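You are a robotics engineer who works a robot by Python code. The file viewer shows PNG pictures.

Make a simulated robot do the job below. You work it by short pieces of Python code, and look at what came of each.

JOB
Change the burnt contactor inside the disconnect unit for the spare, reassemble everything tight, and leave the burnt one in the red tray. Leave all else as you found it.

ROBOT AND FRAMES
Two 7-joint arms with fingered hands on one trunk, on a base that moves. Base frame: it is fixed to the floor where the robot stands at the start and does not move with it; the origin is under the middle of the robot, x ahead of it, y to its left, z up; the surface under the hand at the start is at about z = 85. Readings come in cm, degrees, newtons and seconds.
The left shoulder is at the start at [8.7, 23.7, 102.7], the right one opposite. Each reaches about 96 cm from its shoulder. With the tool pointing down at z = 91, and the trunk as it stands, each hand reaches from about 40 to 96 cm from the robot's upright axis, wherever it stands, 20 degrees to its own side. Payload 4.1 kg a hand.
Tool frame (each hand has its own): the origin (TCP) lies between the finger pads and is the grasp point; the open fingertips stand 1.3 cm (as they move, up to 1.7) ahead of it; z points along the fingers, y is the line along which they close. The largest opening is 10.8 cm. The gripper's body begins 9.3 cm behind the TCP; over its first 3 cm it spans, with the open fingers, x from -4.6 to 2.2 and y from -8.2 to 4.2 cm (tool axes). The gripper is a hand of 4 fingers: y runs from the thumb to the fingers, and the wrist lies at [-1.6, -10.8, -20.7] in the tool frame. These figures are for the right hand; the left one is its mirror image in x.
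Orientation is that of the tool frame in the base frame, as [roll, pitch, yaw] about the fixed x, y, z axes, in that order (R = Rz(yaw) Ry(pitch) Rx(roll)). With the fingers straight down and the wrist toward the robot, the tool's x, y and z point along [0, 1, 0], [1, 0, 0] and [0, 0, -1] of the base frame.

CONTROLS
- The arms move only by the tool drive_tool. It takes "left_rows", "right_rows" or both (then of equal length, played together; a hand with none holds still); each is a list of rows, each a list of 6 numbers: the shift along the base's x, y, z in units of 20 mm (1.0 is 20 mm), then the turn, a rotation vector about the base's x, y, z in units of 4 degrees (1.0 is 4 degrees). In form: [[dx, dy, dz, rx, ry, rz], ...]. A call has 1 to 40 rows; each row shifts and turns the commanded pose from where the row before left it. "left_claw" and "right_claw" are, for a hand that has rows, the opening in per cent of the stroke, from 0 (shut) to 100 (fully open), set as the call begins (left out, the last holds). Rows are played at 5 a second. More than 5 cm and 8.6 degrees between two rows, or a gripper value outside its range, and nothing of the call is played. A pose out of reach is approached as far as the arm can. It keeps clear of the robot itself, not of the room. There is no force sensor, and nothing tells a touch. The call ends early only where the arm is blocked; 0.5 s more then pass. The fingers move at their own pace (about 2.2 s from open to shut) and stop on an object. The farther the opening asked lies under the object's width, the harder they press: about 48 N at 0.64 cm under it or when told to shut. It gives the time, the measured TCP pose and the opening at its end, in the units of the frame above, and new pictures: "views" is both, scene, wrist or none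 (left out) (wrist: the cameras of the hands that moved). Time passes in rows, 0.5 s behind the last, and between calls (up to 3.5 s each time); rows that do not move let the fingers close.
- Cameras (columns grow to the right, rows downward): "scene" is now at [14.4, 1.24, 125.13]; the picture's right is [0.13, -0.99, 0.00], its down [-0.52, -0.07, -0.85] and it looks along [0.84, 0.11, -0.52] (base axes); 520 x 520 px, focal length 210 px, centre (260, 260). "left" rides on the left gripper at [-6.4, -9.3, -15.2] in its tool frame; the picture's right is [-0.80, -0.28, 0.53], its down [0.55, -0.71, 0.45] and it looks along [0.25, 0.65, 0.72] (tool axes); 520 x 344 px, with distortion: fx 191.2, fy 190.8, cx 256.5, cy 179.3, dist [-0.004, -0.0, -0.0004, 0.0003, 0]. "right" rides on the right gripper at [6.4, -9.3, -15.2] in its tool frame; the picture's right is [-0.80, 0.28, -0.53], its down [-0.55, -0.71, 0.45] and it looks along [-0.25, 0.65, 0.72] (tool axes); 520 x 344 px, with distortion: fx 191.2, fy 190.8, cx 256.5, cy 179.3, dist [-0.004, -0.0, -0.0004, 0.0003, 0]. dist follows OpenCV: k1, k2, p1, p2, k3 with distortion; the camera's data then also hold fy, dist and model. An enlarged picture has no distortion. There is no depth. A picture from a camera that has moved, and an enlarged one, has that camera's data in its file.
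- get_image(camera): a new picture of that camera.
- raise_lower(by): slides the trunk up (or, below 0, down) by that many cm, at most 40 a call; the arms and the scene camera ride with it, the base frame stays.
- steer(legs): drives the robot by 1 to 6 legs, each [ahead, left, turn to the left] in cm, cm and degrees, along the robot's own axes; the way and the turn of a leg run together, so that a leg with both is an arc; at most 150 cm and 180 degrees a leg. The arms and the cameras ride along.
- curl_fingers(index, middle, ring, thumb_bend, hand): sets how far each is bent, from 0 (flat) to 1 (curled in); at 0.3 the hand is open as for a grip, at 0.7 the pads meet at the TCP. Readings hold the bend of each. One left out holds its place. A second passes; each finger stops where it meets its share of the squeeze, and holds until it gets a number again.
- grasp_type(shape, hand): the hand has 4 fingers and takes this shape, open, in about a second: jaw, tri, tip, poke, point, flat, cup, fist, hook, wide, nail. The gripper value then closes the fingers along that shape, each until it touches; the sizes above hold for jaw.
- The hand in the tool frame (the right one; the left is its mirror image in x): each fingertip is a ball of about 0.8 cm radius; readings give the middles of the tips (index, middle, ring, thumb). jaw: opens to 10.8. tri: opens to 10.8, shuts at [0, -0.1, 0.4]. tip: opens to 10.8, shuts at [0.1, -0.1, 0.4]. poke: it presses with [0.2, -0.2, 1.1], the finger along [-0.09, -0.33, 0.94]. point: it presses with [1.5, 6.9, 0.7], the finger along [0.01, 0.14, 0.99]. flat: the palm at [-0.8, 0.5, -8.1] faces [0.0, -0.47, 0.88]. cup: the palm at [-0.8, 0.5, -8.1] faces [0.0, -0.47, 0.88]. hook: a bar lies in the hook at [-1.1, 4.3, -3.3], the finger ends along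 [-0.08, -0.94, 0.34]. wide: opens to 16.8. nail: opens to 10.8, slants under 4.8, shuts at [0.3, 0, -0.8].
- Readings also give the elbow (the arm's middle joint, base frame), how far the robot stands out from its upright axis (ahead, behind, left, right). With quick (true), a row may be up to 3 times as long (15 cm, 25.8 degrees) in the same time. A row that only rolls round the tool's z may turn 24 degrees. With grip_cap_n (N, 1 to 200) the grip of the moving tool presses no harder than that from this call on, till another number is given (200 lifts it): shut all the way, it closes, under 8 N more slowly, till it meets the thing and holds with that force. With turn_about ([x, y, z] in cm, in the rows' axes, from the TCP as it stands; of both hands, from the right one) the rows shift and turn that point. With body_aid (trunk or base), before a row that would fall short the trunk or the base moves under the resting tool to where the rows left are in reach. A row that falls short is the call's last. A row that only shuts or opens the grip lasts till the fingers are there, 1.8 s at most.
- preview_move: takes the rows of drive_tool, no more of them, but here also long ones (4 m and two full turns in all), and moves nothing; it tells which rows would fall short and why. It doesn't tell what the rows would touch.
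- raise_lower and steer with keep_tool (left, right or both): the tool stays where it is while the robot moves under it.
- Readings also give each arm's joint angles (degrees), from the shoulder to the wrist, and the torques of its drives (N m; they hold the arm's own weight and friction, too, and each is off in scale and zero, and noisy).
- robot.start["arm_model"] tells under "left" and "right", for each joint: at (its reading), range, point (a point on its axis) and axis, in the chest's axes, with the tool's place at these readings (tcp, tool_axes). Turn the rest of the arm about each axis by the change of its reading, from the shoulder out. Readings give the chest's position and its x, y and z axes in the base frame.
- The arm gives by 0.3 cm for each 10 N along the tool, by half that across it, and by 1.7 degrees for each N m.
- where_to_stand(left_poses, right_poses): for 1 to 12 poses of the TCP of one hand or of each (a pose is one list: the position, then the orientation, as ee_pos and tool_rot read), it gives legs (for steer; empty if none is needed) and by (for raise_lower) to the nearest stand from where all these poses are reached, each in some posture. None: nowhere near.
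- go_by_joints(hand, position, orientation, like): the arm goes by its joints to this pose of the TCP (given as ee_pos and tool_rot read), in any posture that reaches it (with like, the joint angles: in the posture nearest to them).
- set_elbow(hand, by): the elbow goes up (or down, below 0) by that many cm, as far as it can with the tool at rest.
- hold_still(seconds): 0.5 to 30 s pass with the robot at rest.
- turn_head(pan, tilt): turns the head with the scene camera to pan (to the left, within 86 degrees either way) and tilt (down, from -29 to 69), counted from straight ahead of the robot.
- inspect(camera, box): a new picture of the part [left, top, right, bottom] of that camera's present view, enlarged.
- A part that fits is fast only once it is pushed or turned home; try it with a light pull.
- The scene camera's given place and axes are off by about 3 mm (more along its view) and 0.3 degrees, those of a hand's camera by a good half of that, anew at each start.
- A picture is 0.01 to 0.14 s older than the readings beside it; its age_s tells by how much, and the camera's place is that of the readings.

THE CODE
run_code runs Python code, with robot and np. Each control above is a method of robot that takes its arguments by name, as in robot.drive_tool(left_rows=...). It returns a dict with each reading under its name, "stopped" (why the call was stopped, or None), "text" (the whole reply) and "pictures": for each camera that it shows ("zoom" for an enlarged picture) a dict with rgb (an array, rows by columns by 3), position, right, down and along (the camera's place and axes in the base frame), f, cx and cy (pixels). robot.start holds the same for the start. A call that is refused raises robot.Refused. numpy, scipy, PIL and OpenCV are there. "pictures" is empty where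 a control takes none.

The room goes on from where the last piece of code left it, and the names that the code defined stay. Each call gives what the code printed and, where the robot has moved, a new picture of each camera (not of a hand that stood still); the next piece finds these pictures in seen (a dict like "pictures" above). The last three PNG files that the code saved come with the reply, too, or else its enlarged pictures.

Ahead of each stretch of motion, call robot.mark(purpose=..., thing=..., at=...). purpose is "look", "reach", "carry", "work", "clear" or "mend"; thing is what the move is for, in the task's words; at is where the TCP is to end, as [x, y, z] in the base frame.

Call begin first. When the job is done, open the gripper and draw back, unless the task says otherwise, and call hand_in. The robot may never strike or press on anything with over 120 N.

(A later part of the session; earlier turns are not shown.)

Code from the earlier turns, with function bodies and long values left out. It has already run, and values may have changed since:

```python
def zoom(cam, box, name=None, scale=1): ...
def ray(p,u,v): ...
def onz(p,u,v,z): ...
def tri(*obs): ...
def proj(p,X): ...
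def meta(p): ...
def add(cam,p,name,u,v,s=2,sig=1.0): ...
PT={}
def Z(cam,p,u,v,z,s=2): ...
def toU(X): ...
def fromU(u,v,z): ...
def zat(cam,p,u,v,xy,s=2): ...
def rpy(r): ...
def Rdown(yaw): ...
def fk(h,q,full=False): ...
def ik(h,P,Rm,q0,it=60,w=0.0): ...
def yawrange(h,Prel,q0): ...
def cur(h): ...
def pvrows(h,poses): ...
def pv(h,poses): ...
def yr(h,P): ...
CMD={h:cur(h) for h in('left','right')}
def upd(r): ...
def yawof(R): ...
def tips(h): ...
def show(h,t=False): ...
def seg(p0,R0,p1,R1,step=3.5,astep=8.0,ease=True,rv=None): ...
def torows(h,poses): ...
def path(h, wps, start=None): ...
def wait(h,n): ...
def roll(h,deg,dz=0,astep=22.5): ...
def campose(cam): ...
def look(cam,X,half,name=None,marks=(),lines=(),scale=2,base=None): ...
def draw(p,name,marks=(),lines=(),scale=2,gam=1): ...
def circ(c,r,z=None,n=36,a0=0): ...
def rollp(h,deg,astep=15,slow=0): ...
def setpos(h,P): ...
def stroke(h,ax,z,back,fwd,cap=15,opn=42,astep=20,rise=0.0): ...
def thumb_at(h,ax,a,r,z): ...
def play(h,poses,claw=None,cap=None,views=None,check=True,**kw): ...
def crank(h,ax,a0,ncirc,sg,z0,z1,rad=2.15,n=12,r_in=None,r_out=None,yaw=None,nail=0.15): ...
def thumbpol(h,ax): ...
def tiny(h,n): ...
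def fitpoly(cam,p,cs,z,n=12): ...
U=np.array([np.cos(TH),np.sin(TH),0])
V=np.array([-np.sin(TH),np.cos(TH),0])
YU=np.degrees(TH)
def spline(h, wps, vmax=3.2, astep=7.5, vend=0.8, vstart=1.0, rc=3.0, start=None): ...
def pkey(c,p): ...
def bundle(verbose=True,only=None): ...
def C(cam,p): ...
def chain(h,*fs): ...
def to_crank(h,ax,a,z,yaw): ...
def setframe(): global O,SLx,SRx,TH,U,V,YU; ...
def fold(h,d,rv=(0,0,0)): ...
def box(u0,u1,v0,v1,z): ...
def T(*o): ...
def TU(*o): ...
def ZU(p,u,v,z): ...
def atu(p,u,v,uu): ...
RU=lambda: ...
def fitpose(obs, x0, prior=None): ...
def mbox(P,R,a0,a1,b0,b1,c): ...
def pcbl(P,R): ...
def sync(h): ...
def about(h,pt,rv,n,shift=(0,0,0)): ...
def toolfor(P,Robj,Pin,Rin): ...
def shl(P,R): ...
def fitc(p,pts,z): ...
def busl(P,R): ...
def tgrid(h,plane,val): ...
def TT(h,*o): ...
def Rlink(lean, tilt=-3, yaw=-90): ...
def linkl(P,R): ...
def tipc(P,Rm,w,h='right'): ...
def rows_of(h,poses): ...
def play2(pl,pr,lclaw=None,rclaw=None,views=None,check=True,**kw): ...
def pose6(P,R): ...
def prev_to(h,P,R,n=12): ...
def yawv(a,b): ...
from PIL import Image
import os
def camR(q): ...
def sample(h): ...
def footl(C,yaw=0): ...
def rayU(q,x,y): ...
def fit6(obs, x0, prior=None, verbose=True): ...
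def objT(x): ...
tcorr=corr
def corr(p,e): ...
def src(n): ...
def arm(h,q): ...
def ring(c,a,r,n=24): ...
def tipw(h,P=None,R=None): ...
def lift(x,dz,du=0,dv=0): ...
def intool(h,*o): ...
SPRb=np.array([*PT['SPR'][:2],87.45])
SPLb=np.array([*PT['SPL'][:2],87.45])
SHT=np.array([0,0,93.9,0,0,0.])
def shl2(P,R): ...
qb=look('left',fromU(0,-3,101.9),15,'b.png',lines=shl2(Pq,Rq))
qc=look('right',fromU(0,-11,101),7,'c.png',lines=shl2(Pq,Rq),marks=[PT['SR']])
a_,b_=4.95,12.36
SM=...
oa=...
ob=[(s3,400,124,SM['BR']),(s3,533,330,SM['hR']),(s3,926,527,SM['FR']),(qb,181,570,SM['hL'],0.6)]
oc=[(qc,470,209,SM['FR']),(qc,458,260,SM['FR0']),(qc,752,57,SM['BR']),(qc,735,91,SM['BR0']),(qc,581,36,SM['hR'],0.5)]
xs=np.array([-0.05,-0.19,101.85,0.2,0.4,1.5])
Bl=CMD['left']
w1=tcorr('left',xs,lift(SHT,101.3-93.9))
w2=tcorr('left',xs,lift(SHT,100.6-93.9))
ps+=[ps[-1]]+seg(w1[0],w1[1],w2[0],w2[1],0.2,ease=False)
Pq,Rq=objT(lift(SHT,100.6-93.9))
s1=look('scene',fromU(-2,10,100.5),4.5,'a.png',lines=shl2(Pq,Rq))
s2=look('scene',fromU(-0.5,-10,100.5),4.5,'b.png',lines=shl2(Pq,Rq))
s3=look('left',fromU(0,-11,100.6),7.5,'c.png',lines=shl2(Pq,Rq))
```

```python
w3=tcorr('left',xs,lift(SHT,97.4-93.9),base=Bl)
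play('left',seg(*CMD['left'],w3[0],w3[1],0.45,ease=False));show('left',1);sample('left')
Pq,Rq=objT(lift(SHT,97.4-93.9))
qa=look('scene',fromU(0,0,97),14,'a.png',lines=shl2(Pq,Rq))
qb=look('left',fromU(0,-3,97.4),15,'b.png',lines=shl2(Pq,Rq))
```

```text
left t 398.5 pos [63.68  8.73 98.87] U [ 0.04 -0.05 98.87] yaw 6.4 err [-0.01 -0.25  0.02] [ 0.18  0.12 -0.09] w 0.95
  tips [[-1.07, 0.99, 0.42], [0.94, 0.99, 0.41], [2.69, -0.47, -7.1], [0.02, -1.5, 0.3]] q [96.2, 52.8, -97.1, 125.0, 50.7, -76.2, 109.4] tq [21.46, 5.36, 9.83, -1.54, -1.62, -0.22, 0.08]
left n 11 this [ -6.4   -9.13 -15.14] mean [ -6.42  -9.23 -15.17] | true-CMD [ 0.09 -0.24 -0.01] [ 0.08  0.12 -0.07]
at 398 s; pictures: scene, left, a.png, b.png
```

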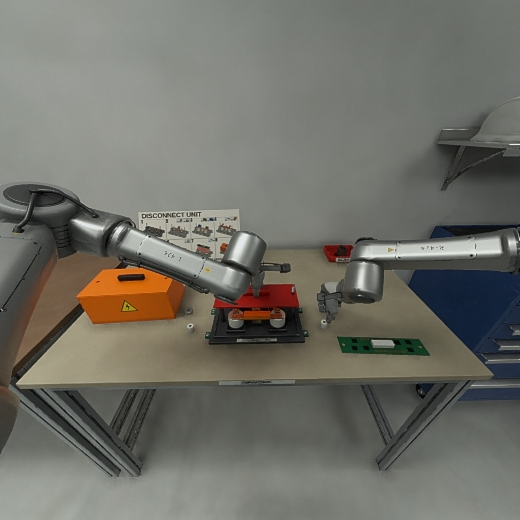

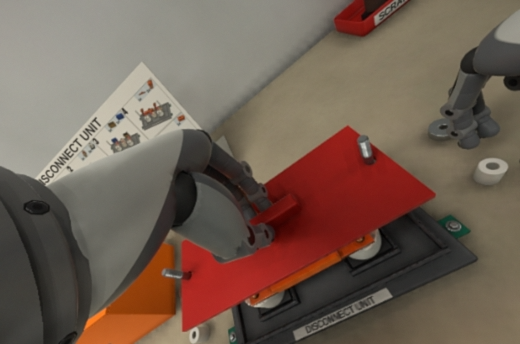

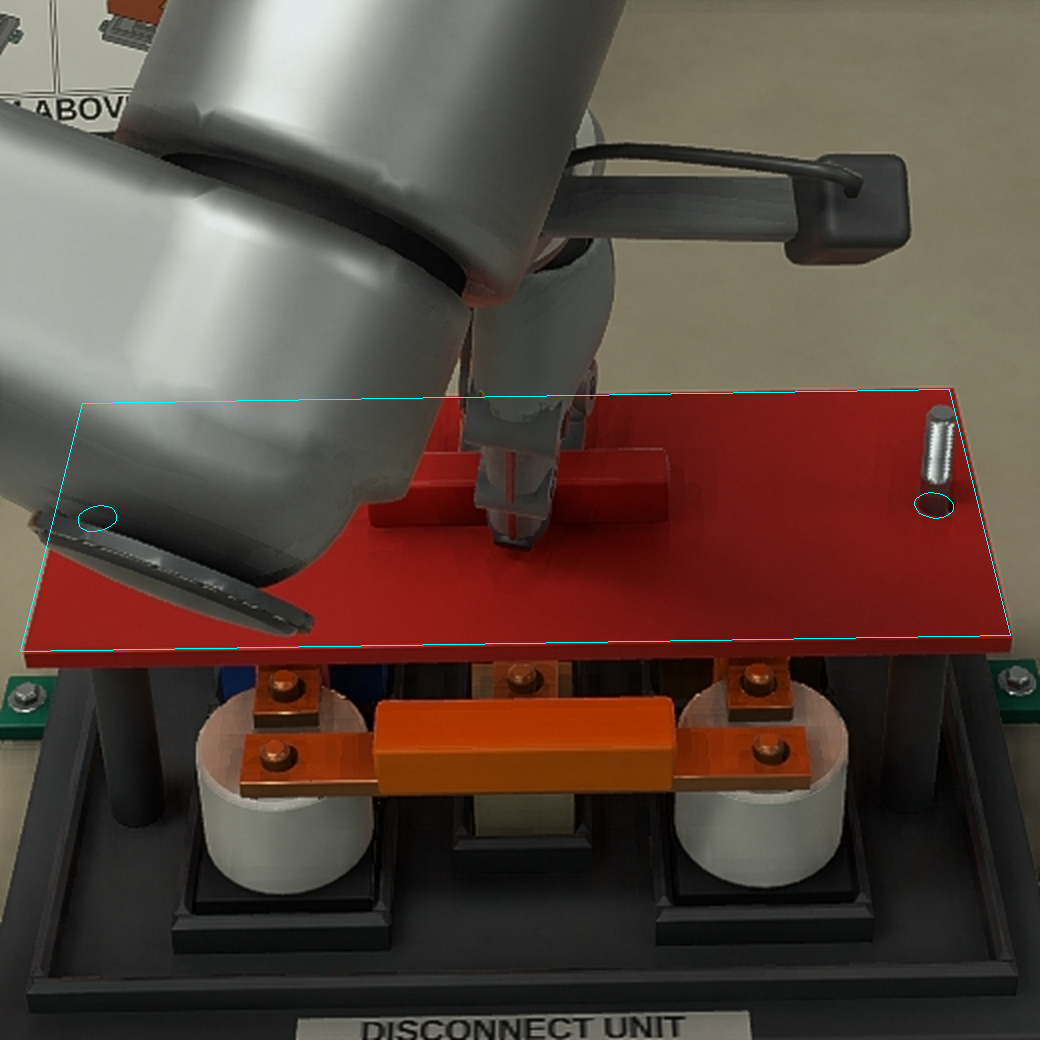

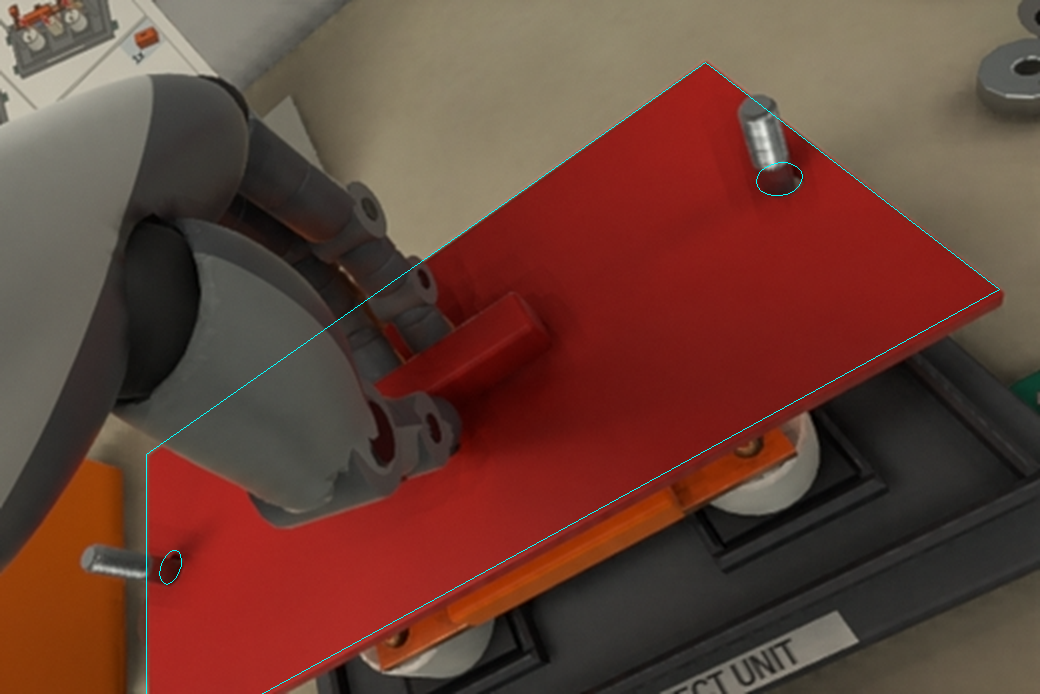

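```python
w4=tcorr('left',xs,lift(SHT,0.7),base=Bl);w5=tcorr('left',xs,lift(SHT,-0.15),base=Bl)
play('left',seg(*CMD['left'],w4[0],w4[1],0.7,ease=False)+seg(*w4,*w5,0.3,ease=False));show('left',1);sample('left')
Pq,Rq=objT(SHT)
qa=look('scene',fromU(0,0,94),14,'a.png',lines=shl2(Pq,Rq))
qb=look('left',fromU(0,-3,94),15,'b.png',lines=shl2(Pq,Rq))
qc=look('right',fromU(0,-11,95),7,'c.png',lines=shl2(Pq,Rq),marks=[PT['SR']])
```

```text
left t 400.4 pos [63.76  8.85 95.27] U [ 0.14  0.05 95.27] yaw 6.4 err [ 0.07 -0.13  0.07] [ 0.17  0.22 -0.09] w 0.95
  tips [[-1.07, 0.99, 0.42], [0.94, 0.99, 0.41], [2.69, -0.47, -7.1], [0.02, -1.5, 0.3]] q [93.1, 51.4, -99.6, 124.0, 45.9, -75.0, 111.4] tq [22.76, 5.2, 9.73, -1.7, -1.61, -0.45, 0.15]
left n 12 this [ -6.47  -9.15 -15.14] mean [ -6.42  -9.22 -15.16] | true-CMD [ 0.15 -0.15  0.06] [0.16 0.16 0.03]
at 400 s; pictures: scene, left, a.png, b.png, c.png
```

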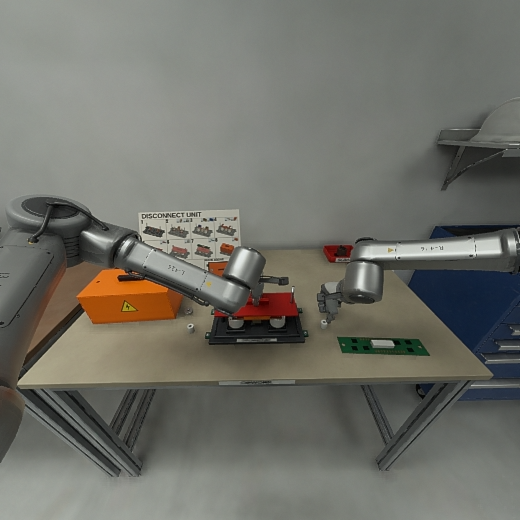

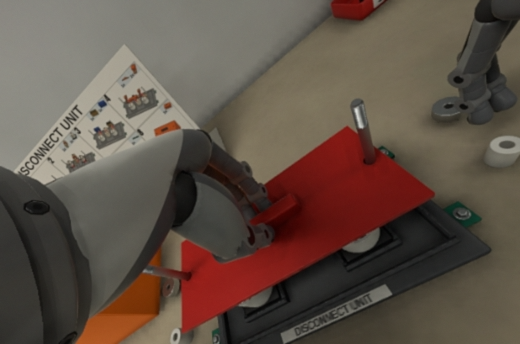

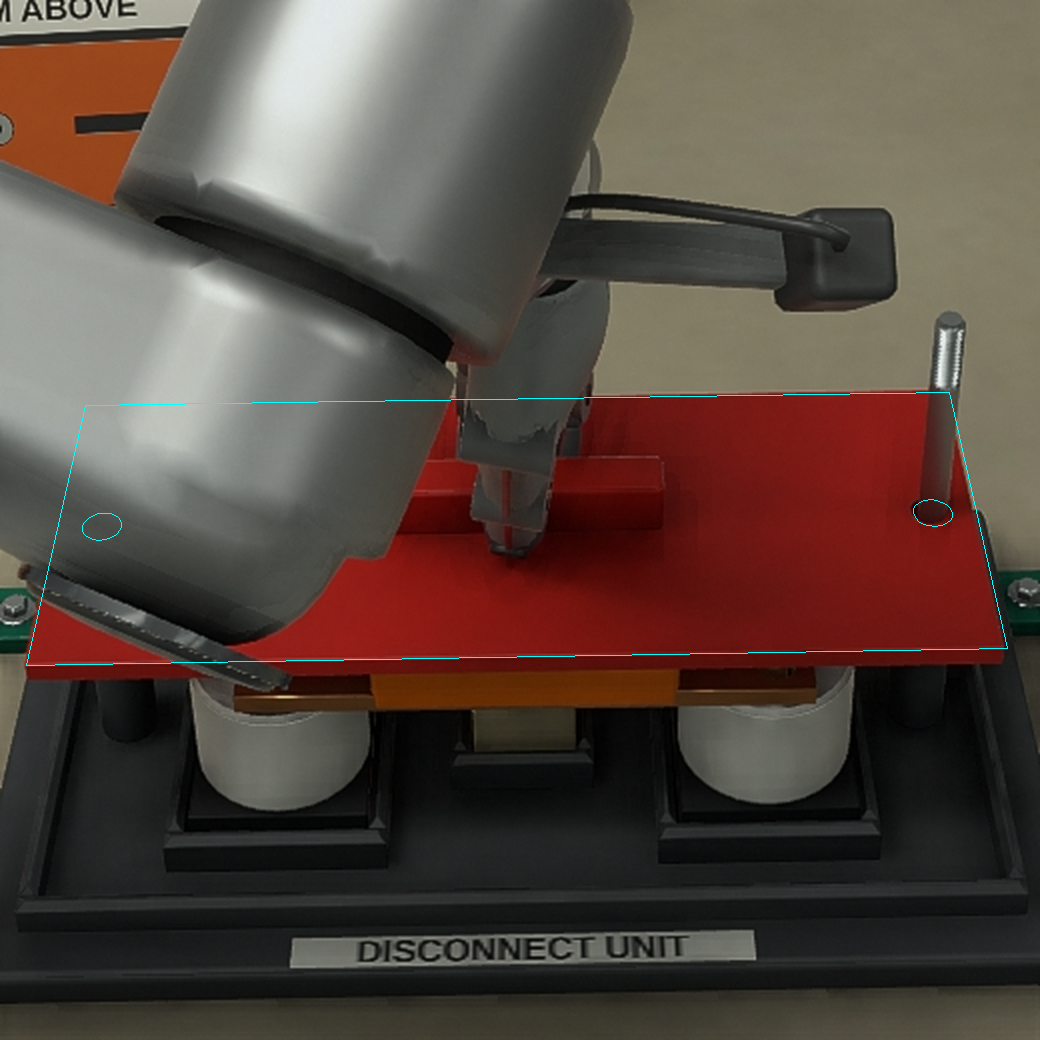

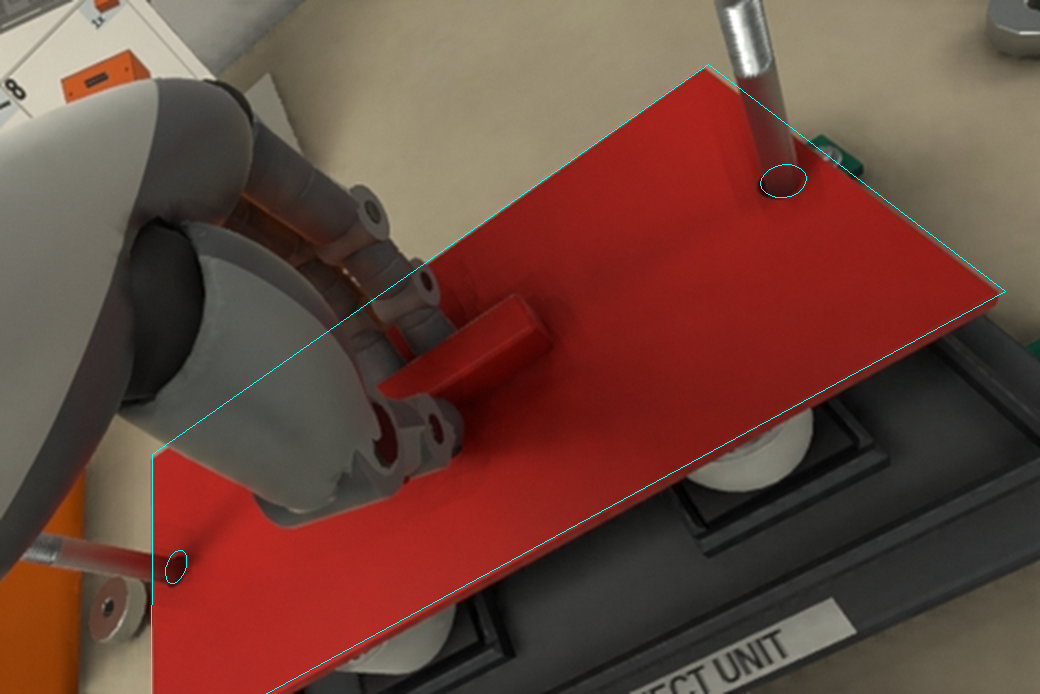

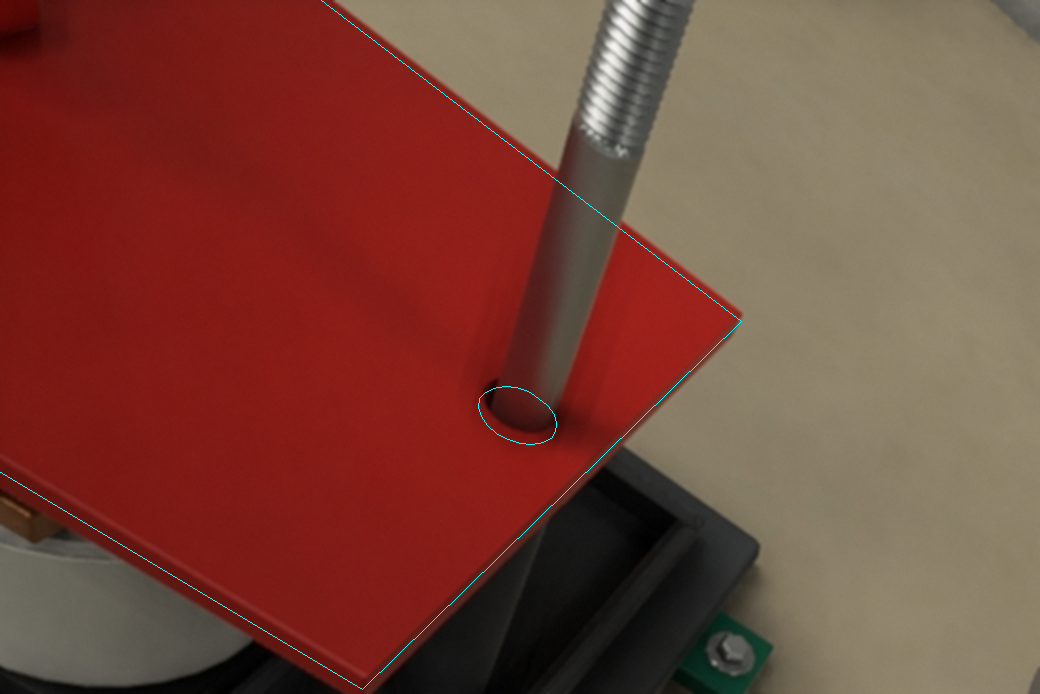

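```python
robot.mark(purpose='clear',thing='shield',at=[float(v) for v in SPLb+np.array([0,0,3.5])])
play('left',wait('left',2),claw=33);show('left',1)
p0,R0=CMD['left']
robot.mark(purpose='reach',thing='spacers',at=[float(v) for v in SPLb-np.array([0,0,0.5])])
pl=spline('left',[(p0+np.array([0,0,3.5]),R0),(fromU(-7,7,99),YU),(fromU(-6.8,17,97.5),YU),(SPLb+np.array([0,0,2.4]),YU)],vmax=3.0,vstart=0.6,vend=0.7,rc=3)
pr=[CMD['right']]*(len(pl)-2)+path('right',[(SPRb+np.array([0,0,2.4]),YU,0.6)])
for q,Q in pl: print(np.round(toU(q),1),end=' ')
print(robot.preview_move(left_rows=rows_of('left',pl))['text'])
```

```text
left t 402.0 pos [63.89  8.89 95.31] U [ 0.27  0.08 95.31] yaw 6.4 err [ 0.2  -0.09  0.11] [ 0.07  0.21 -0.09] w 3.61
  tips [[-1.03, 2.55, 0.39], [0.91, 2.5, 0.41], [2.7, -0.78, -5.99], [0.21, -2.56, 0.3]] q [93.1, 51.5, -99.5, 124.0, 46.0, -75.0, 111.4] tq [21.18, 5.79, 8.95, -0.99, -1.29, -0.33, 0.08]
[ 0.1  0.2 95.8] [ 0.1  0.2 96.9] [-0.2  0.5 98.3] [-1.7  1.9 98.8] [-3.8  4.  98.9] [-5.8  6.1 98.9] [-6.8  8.6 98.7] [-6.9 11.5 98.3] [-6.8 14.4 97.9] [-6.4 16.9 96.8] [-5.4 18.5 94.8] [-4.4 19.5 92.9] [-3.6 20.3 91.4] [-3.1 20.9 90.4] [-2.8 21.2 89.9] every row is in reach
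left fingertips at the last pose, as now bent (base frame): [[60.6, 28.5, 89.5], [60.3, 30.4, 89.5], [56.8, 31.7, 95.9], [55.4, 29.0, 89.6]]
at 402 s; pictures: scene, left
```

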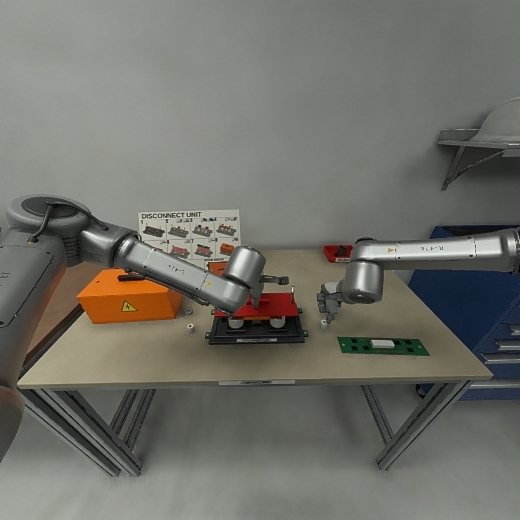

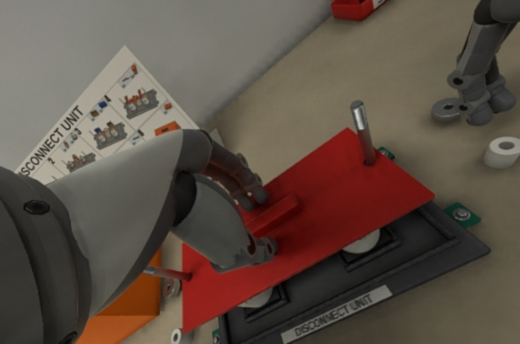

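```python
fold('left',[0.05,-0.1,0.0])
pl=spline('left',[(p0+np.array([0,0,3.5]),R0),(fromU(-7,7,99),YU),(fromU(-6.8,17,97.5),YU),(SPLb+np.array([0,0,2.4]),YU)],vmax=3.0,vstart=0.6,vend=0.7,rc=3)
play2(pl,pr,rclaw=33)
show('left',1);show('right',1);sample('left');sample('right')
tl=tipw('left');tr=tipw('right')
qa=look('scene',SPLb+np.array([0,0,1]),5,'a.png',marks=tl[[0,1,3]],lines=[circ(SPLb,1.0,87.45)])
qb=look('scene',SPRb+np.array([0,0,1]),5,'b.png',marks=tr[[0,1,3]],lines=[circ(SPRb,1.0,87.45)])
qc=look('scene',fromU(0,0,94),14,'c.png',lines=shl2(Pq,Rq))
```

```text
left t 405.4 pos [57.82 29.33 89.82] U [-2.9  21.16 89.82] yaw 7.8 err [-0.06 -0.01 -0.03] [-0.18 -0.13 -0.19] w 3.64
  tips [[-1.03, 2.55, 0.39], [0.91, 2.5, 0.41], [2.7, -0.78, -5.99], [0.21, -2.56, 0.3]] q [79.3, 80.2, -104.3, 133.5, 32.0, -60.4, 101.8] tq [15.31, 6.6, 7.78, 0.71, -1.27, -0.24, 0.16]
right t 405.4 pos [ 64.52 -13.2   89.81] U [ -2.18 -21.89  89.81] yaw 8.0 err [-0.03 -0.03 -0.04] [ 0.11 -0.09  0.01] w 3.11
  tips [[0.87, 2.44, 0.48], [-0.82, 2.6, 0.39], [-2.64, -0.84, -5.95], [-0.27, -2.52, 0.43]] q [92.4, 55.1, -97.5, 102.6, -120.8, 51.4, -105.2] tq [21.94, 5.51, 10.53, -0.7, 0.15, -0.08, -0.23]
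left n 13 this [ -6.4   -9.1  -15.32] mean [ -6.42  -9.21 -15.18] | true-CMD [0.02 0.08 0.13] [-0.03 -0.07 -0.13]
right n 9 this [  6.48  -9.34 -15.22] mean [  6.47  -9.25 -15.17] | true-CMD [-0.07 -0.02  0.03] [ 0.09 -0.26  0.09]
at 405 s; pictures: scene, right, left, a.png, b.png, c.png
```

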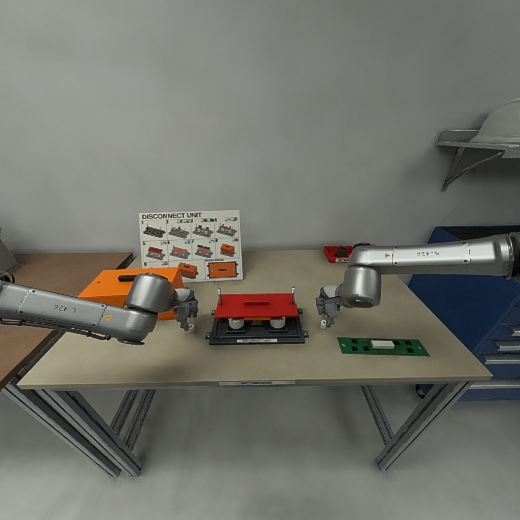

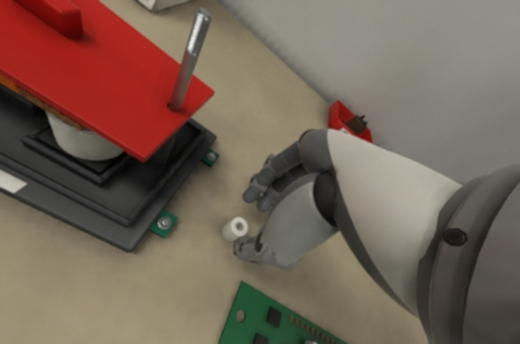

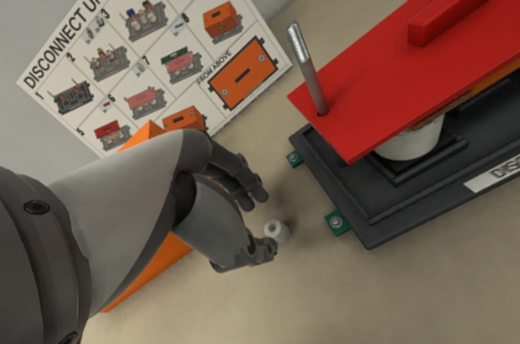

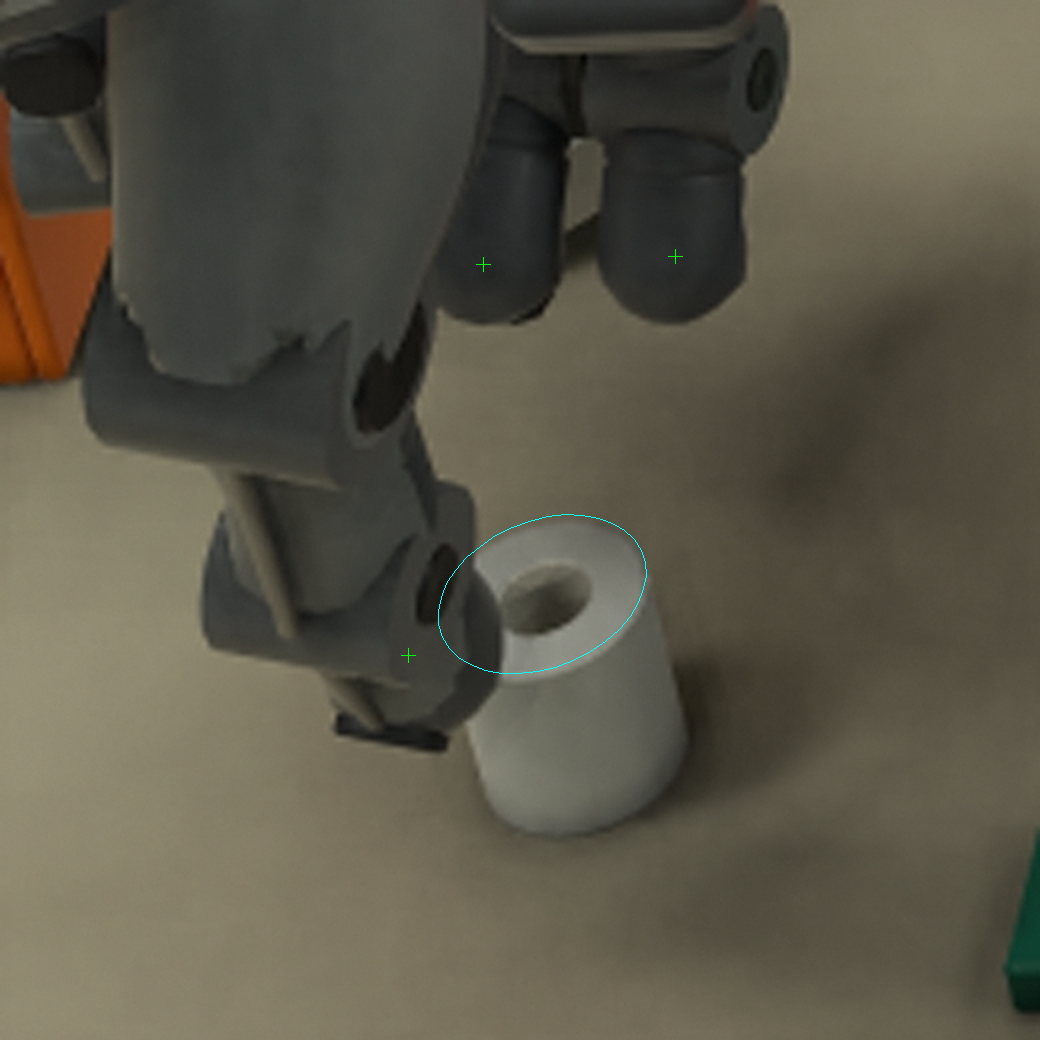

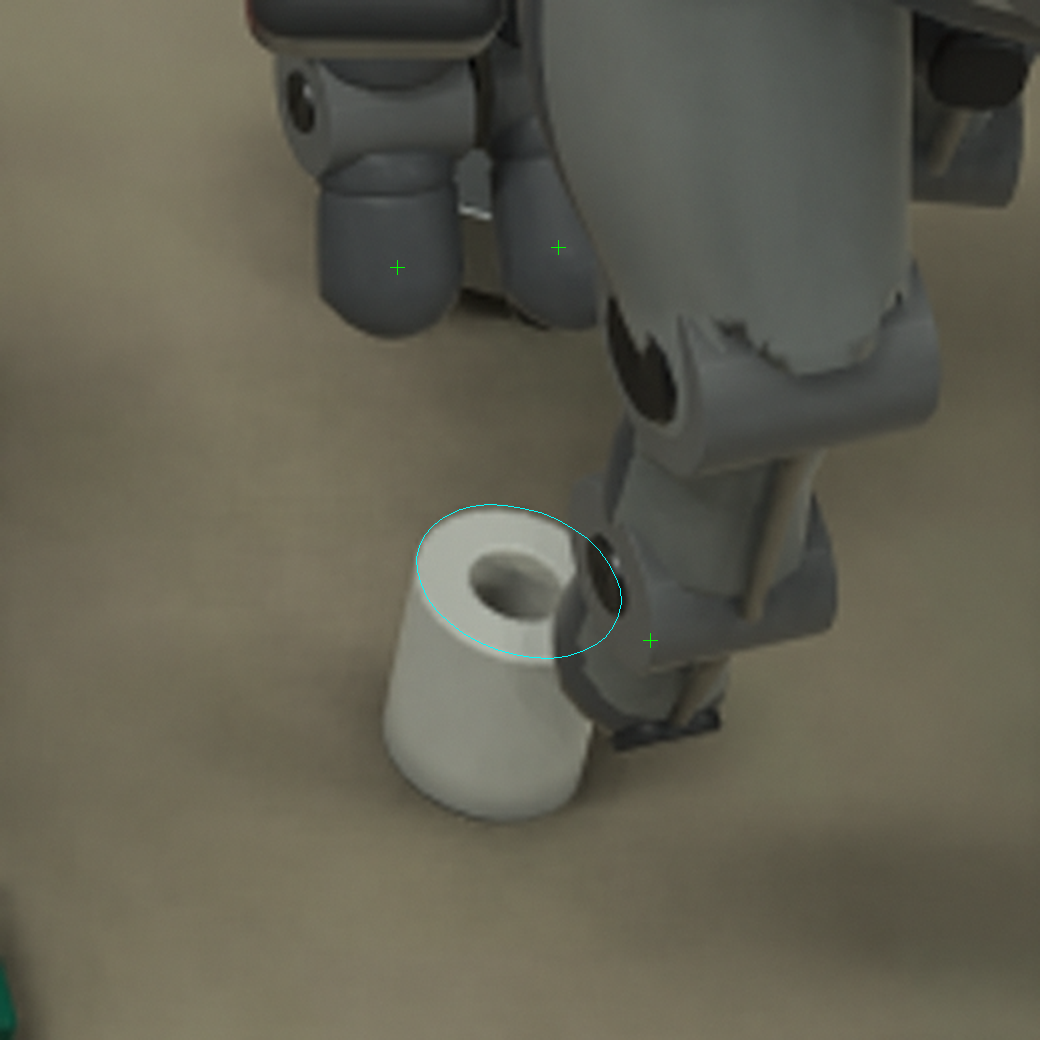

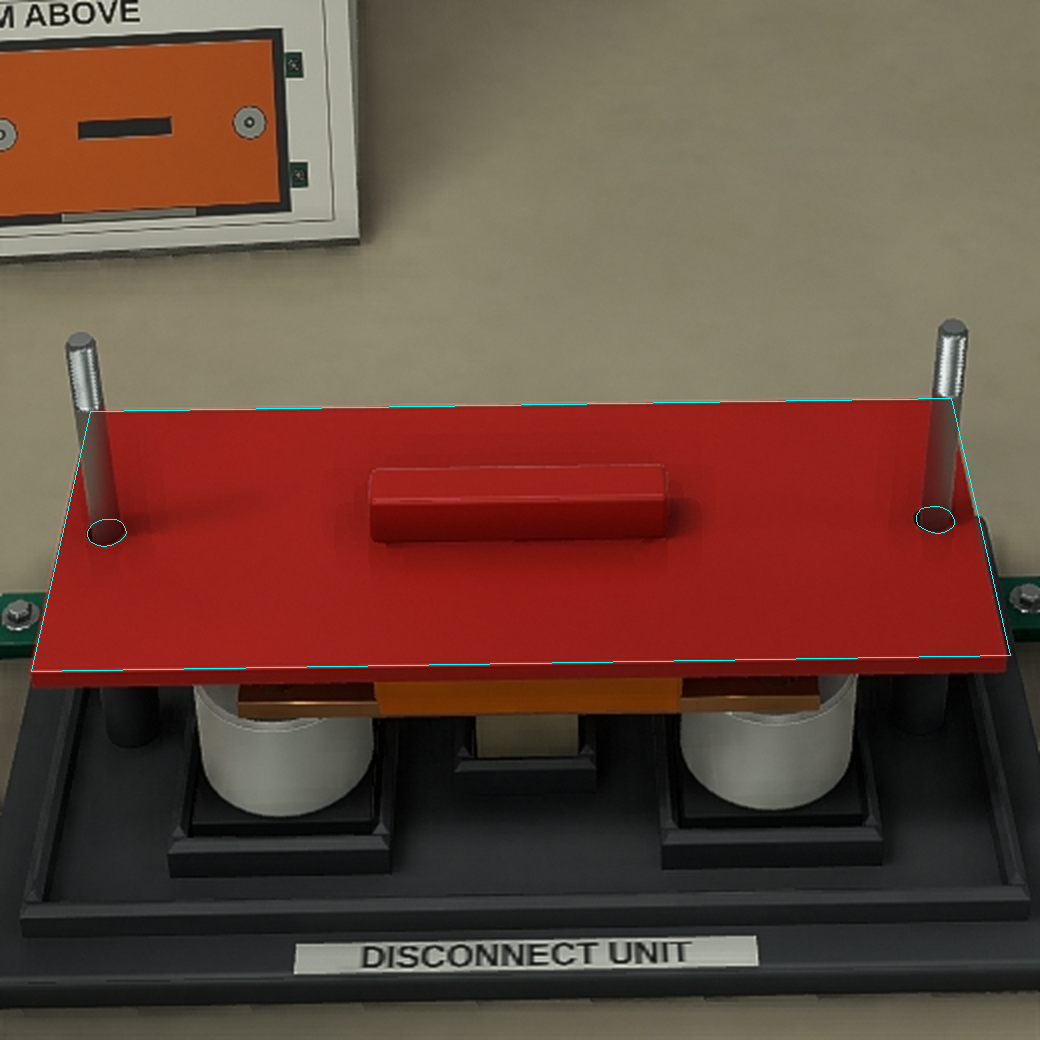

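```python
gl=SPLb-np.array([0,0,0.52])-0.12*U;gr=SPRb-np.array([0,0,0.5])-0.12*U+0.03*V
play2(spline('left',[(gl,YU)],vend=0.4,vstart=0.7),spline('right',[(gr,YU)],vend=0.4,vstart=0.7))
play2(wait('left',6),wait('right',6),lclaw=0,rclaw=0,grip_cap_n=10)
show('left',1);show('right',1);sample('left');sample('right')
qa=look('left',SPLb-np.array([0,0,0.5]),3.5,'a.png',lines=[circ(SPLb,1.0,87.45),circ(SPLb,1.0,85.15)])
qb=look('right',SPRb-np.array([0,0,0.5]),3.5,'b.png',lines=[circ(SPRb,1.0,87.45),circ(SPRb,1.0,85.15)])
qc=look('scene',SPRb,4,'c.png',lines=[circ(SPRb,1.0,87.45),circ(SPRb,1.0,85.15)])
```

```text
left t 410.3 pos [57.69 29.25 86.89] U [-3.04 21.1  86.89] yaw 7.8 err [-0.07 -0.07 -0.04] [-0.09 -0.11 -0.19] w 1.18
  tips [[-0.92, 1.19, 0.43], [0.93, 1.13, 0.49], [2.62, -0.48, -7.12], [-0.05, -1.52, 0.32]] q [77.2, 78.2, -106.6, 131.7, 27.2, -59.3, 104.9] tq [15.76, 6.2, 7.85, 0.5, -1.06, -0.19, 0.04]
right t 410.3 pos [ 64.57 -13.3   87.15] U [ -2.14 -21.99  87.15] yaw 7.9 err [ 0.14 -0.14  0.2 ] [ 0.23 -0.17 -0.09] w 0.64
  tips [[1.09, 1.26, 0.63], [-0.96, 0.87, 0.28], [-2.69, -0.35, -7.03], [0.02, -1.29, 0.22]] q [89.9, 53.9, -97.8, 101.9, -124.1, 50.6, -103.4] tq [20.54, 4.06, 9.95, -0.64, 0.2, -0.12, -0.33]
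left n 14 this [ -6.54  -9.12 -15.28] mean [ -6.43  -9.21 -15.18] | true-CMD [ 0.03 -0.17  0.06] [-0.13 -0.14 -0.15]
right n 10 this [  6.49  -9.41 -15.06] mean [  6.48  -9.26 -15.16] | true-CMD [ 0.02 -0.14  0.12] [ 0.09 -0.24  0.09]
at 410 s; pictures: scene, right, left, a.png, b.png, c.png
```

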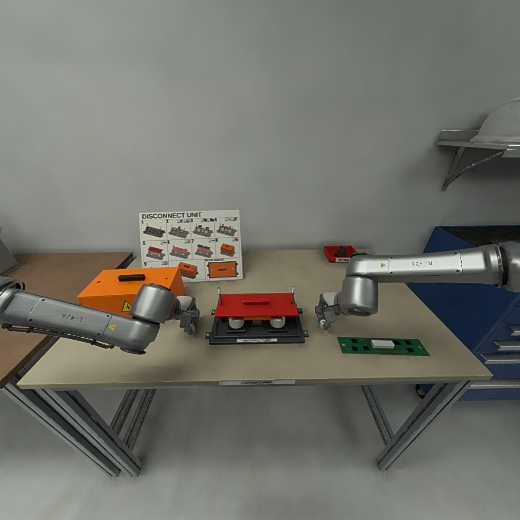

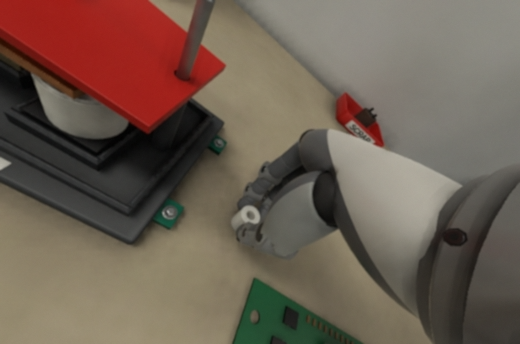

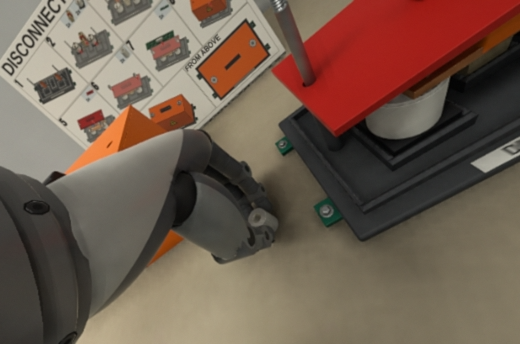

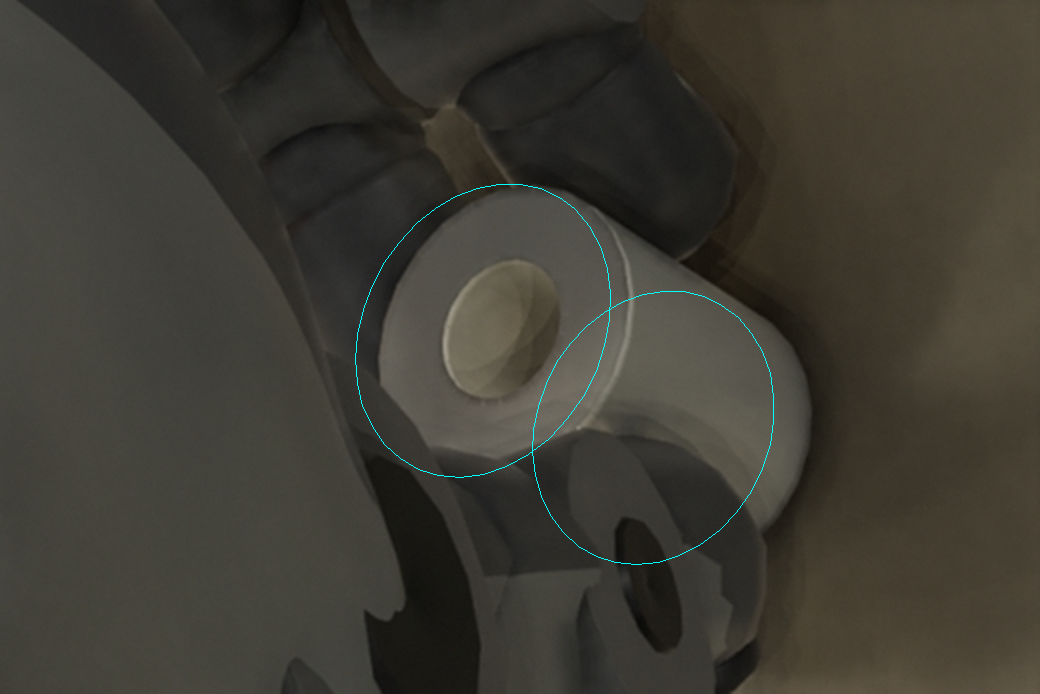

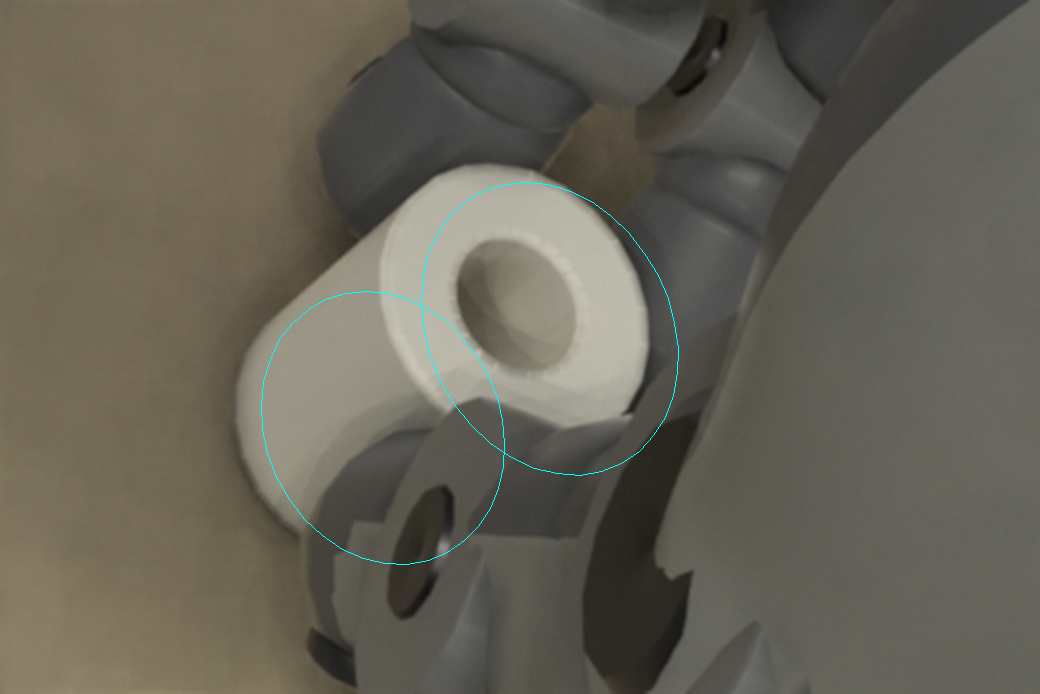

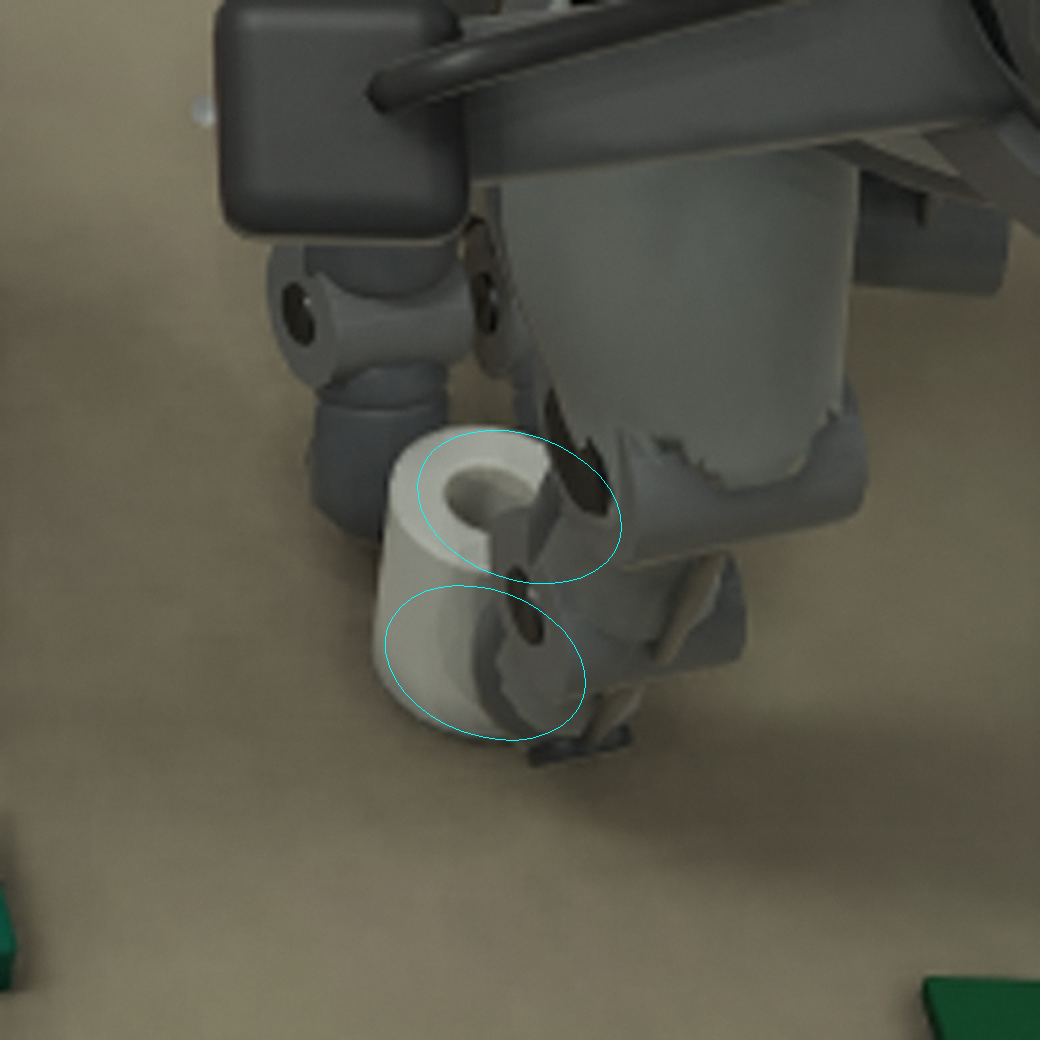

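```python
SL_=fromU(0,11.19,100.54);SR_=fromU(0,-11.19,100.54)
Zu=np.array([0,0,1.0])
hl=SL_+Zu*2.45-0.12*U+0.1*V; hr=SR_+Zu*2.45-0.15*U-0.15*V
robot.mark(purpose='carry',thing='spacers',at=[float(v) for v in SL_-Zu*4.8])
pl=spline('left',[(gl+Zu*7,YU),(fromU(-1.2,16.5,104.2),YU),(hl+Zu*1.2,YU),(hl,YU)],vmax=2.8,vstart=0.5,vend=0.5,rc=3)
pr=spline('right',[(gr+Zu*7,YU),(fromU(-1.0,-16.5,104.2),YU),(hr+Zu*1.2,YU),(hr,YU)],vmax=2.8,vstart=0.5,vend=0.5,rc=3)
print(len(pl),len(pr))
for q,Q in pl: print(np.round(toU(q),1),end=' ')
n=max(len(pl),len(pr));pl+= [pl[-1]]*(n-len(pl));pr+=[pr[-1]]*(n-len(pr))
t=robot.preview_move(left_rows=rows_of('left',pl),right_rows=rows_of('right',pr))['text'];print(t)
assert 'short' not in t
play2(pl,pr)
show('left',1);show('right',1);sample('left');sample('right')
def spl(c,zb): return [circ(np.array([c[0],c[1],z]),1.0,z) for z in (zb,zb+2.3)]
sa=look('scene',SL_+Zu*1.2,3,'a.png',lines=spl(SL_,101.2),marks=[SL_])
sb=look('scene',SR_+Zu*1.2,3,'b.png',lines=spl(SR_,101.2),marks=[SR_])
ha=look('left',SL_+Zu*1.2,3.8,None);hb=look('right',SR_+Zu*1.2,3.8,None)
def pair(p1,p2,name,l1=(),l2=(),m1=(),m2=(),gam=1):
    draw(p1,'t1.png',marks=m1,lines=l1,gam=gam);draw(p2,'t2.png',marks=m2,lines=l2,gam=gam)
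    im=np.vstack([np.array(Image.open(f))[:,:,:3] for f in('t1.png','t2.png')]);os.remove('t1.png');os.remove('t2.png');Image.fromarray(im).save(name)
pair(ha,hb,'c.png',spl(SL_,101.2),spl(SR_,101.2),[SL_],[SR_])
```

```text
13 13
[-3.  21.2 87.4] [-3.  21.2 88.4] [-3.  21.2 90.1] [-2.9 21.1 92.4] [-2.7 20.6 95. ] [-2.3 19.5 97.5] [ -1.9  18.4 100. ] [ -1.5  17.2 102.5] [ -1.   15.4 104. ] [ -0.5  13.3 104.2] [ -0.2  11.7 104.2] [ -0.1  11.3 103.5] [ -0.1  11.3 103. ] every row is in reach
left fingertips at the last pose, as now bent (base frame): [[63.2, 19.2, 102.6], [62.9, 20.9, 102.6], [61.1, 22.5, 110.2], [60.4, 19.7, 102.7]]
right fingertips at the last pose, as now bent (base frame): [[66.3, -1.2, 102.3], [66.2, -3.4, 102.6], [65.1, -5.2, 110.0], [63.7, -2.7, 102.6]]
left t 413.5 pos [ 61.91  19.84 103.03] U [ -0.17  11.19 103.03] yaw 7.7 err [-0.03 -0.1   0.04] [-0.    0.   -0.29] w 1.26
  tips [[-1.03, 1.08, 0.38], [0.97, 0.96, 0.42], [2.62, -0.48, -7.12], [-0.02, -1.51, 0.26]] q [99.6, 70.8, -98.1, 130.9, 58.5, -70.1, 98.3] tq [18.5, 3.34, 8.96, -2.36, -1.39, -0.18, 0.14]
right t 413.5 pos [ 64.99  -2.4  102.95] U [ -0.21 -11.26 102.95] yaw 7.9 err [-0.07  0.07 -0.04] [ 0.11 -0.09 -0.09] w 0.64
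  tips [[1.13, 1.28, 0.52], [-0.89, 0.84, 0.35], [-2.69, -0.35, -7.03], [0.02, -1.29, 0.22]] q [105.6, 46.4, -91.8, 95.7, -105.0, 61.8, -109.2] tq [22.18, 5.92, 10.28, -2.55, 0.3, -0.22, -0.4]
left n 15 this [ -6.33  -9.18 -15.18] mean [ -6.42  -9.21 -15.18] | true-CMD [-0.08  0.02  0.02] [ 0.01  0.12 -0.12]
right n 11 this [  6.42  -9.35 -15.09] mean [  6.47  -9.27 -15.16] | true-CMD [-0.11  0.01 -0.09] [ 0.11 -0.21 -0.07]
at 414 s; pictures: scene, right, left, a.png, b.png, c.png
```

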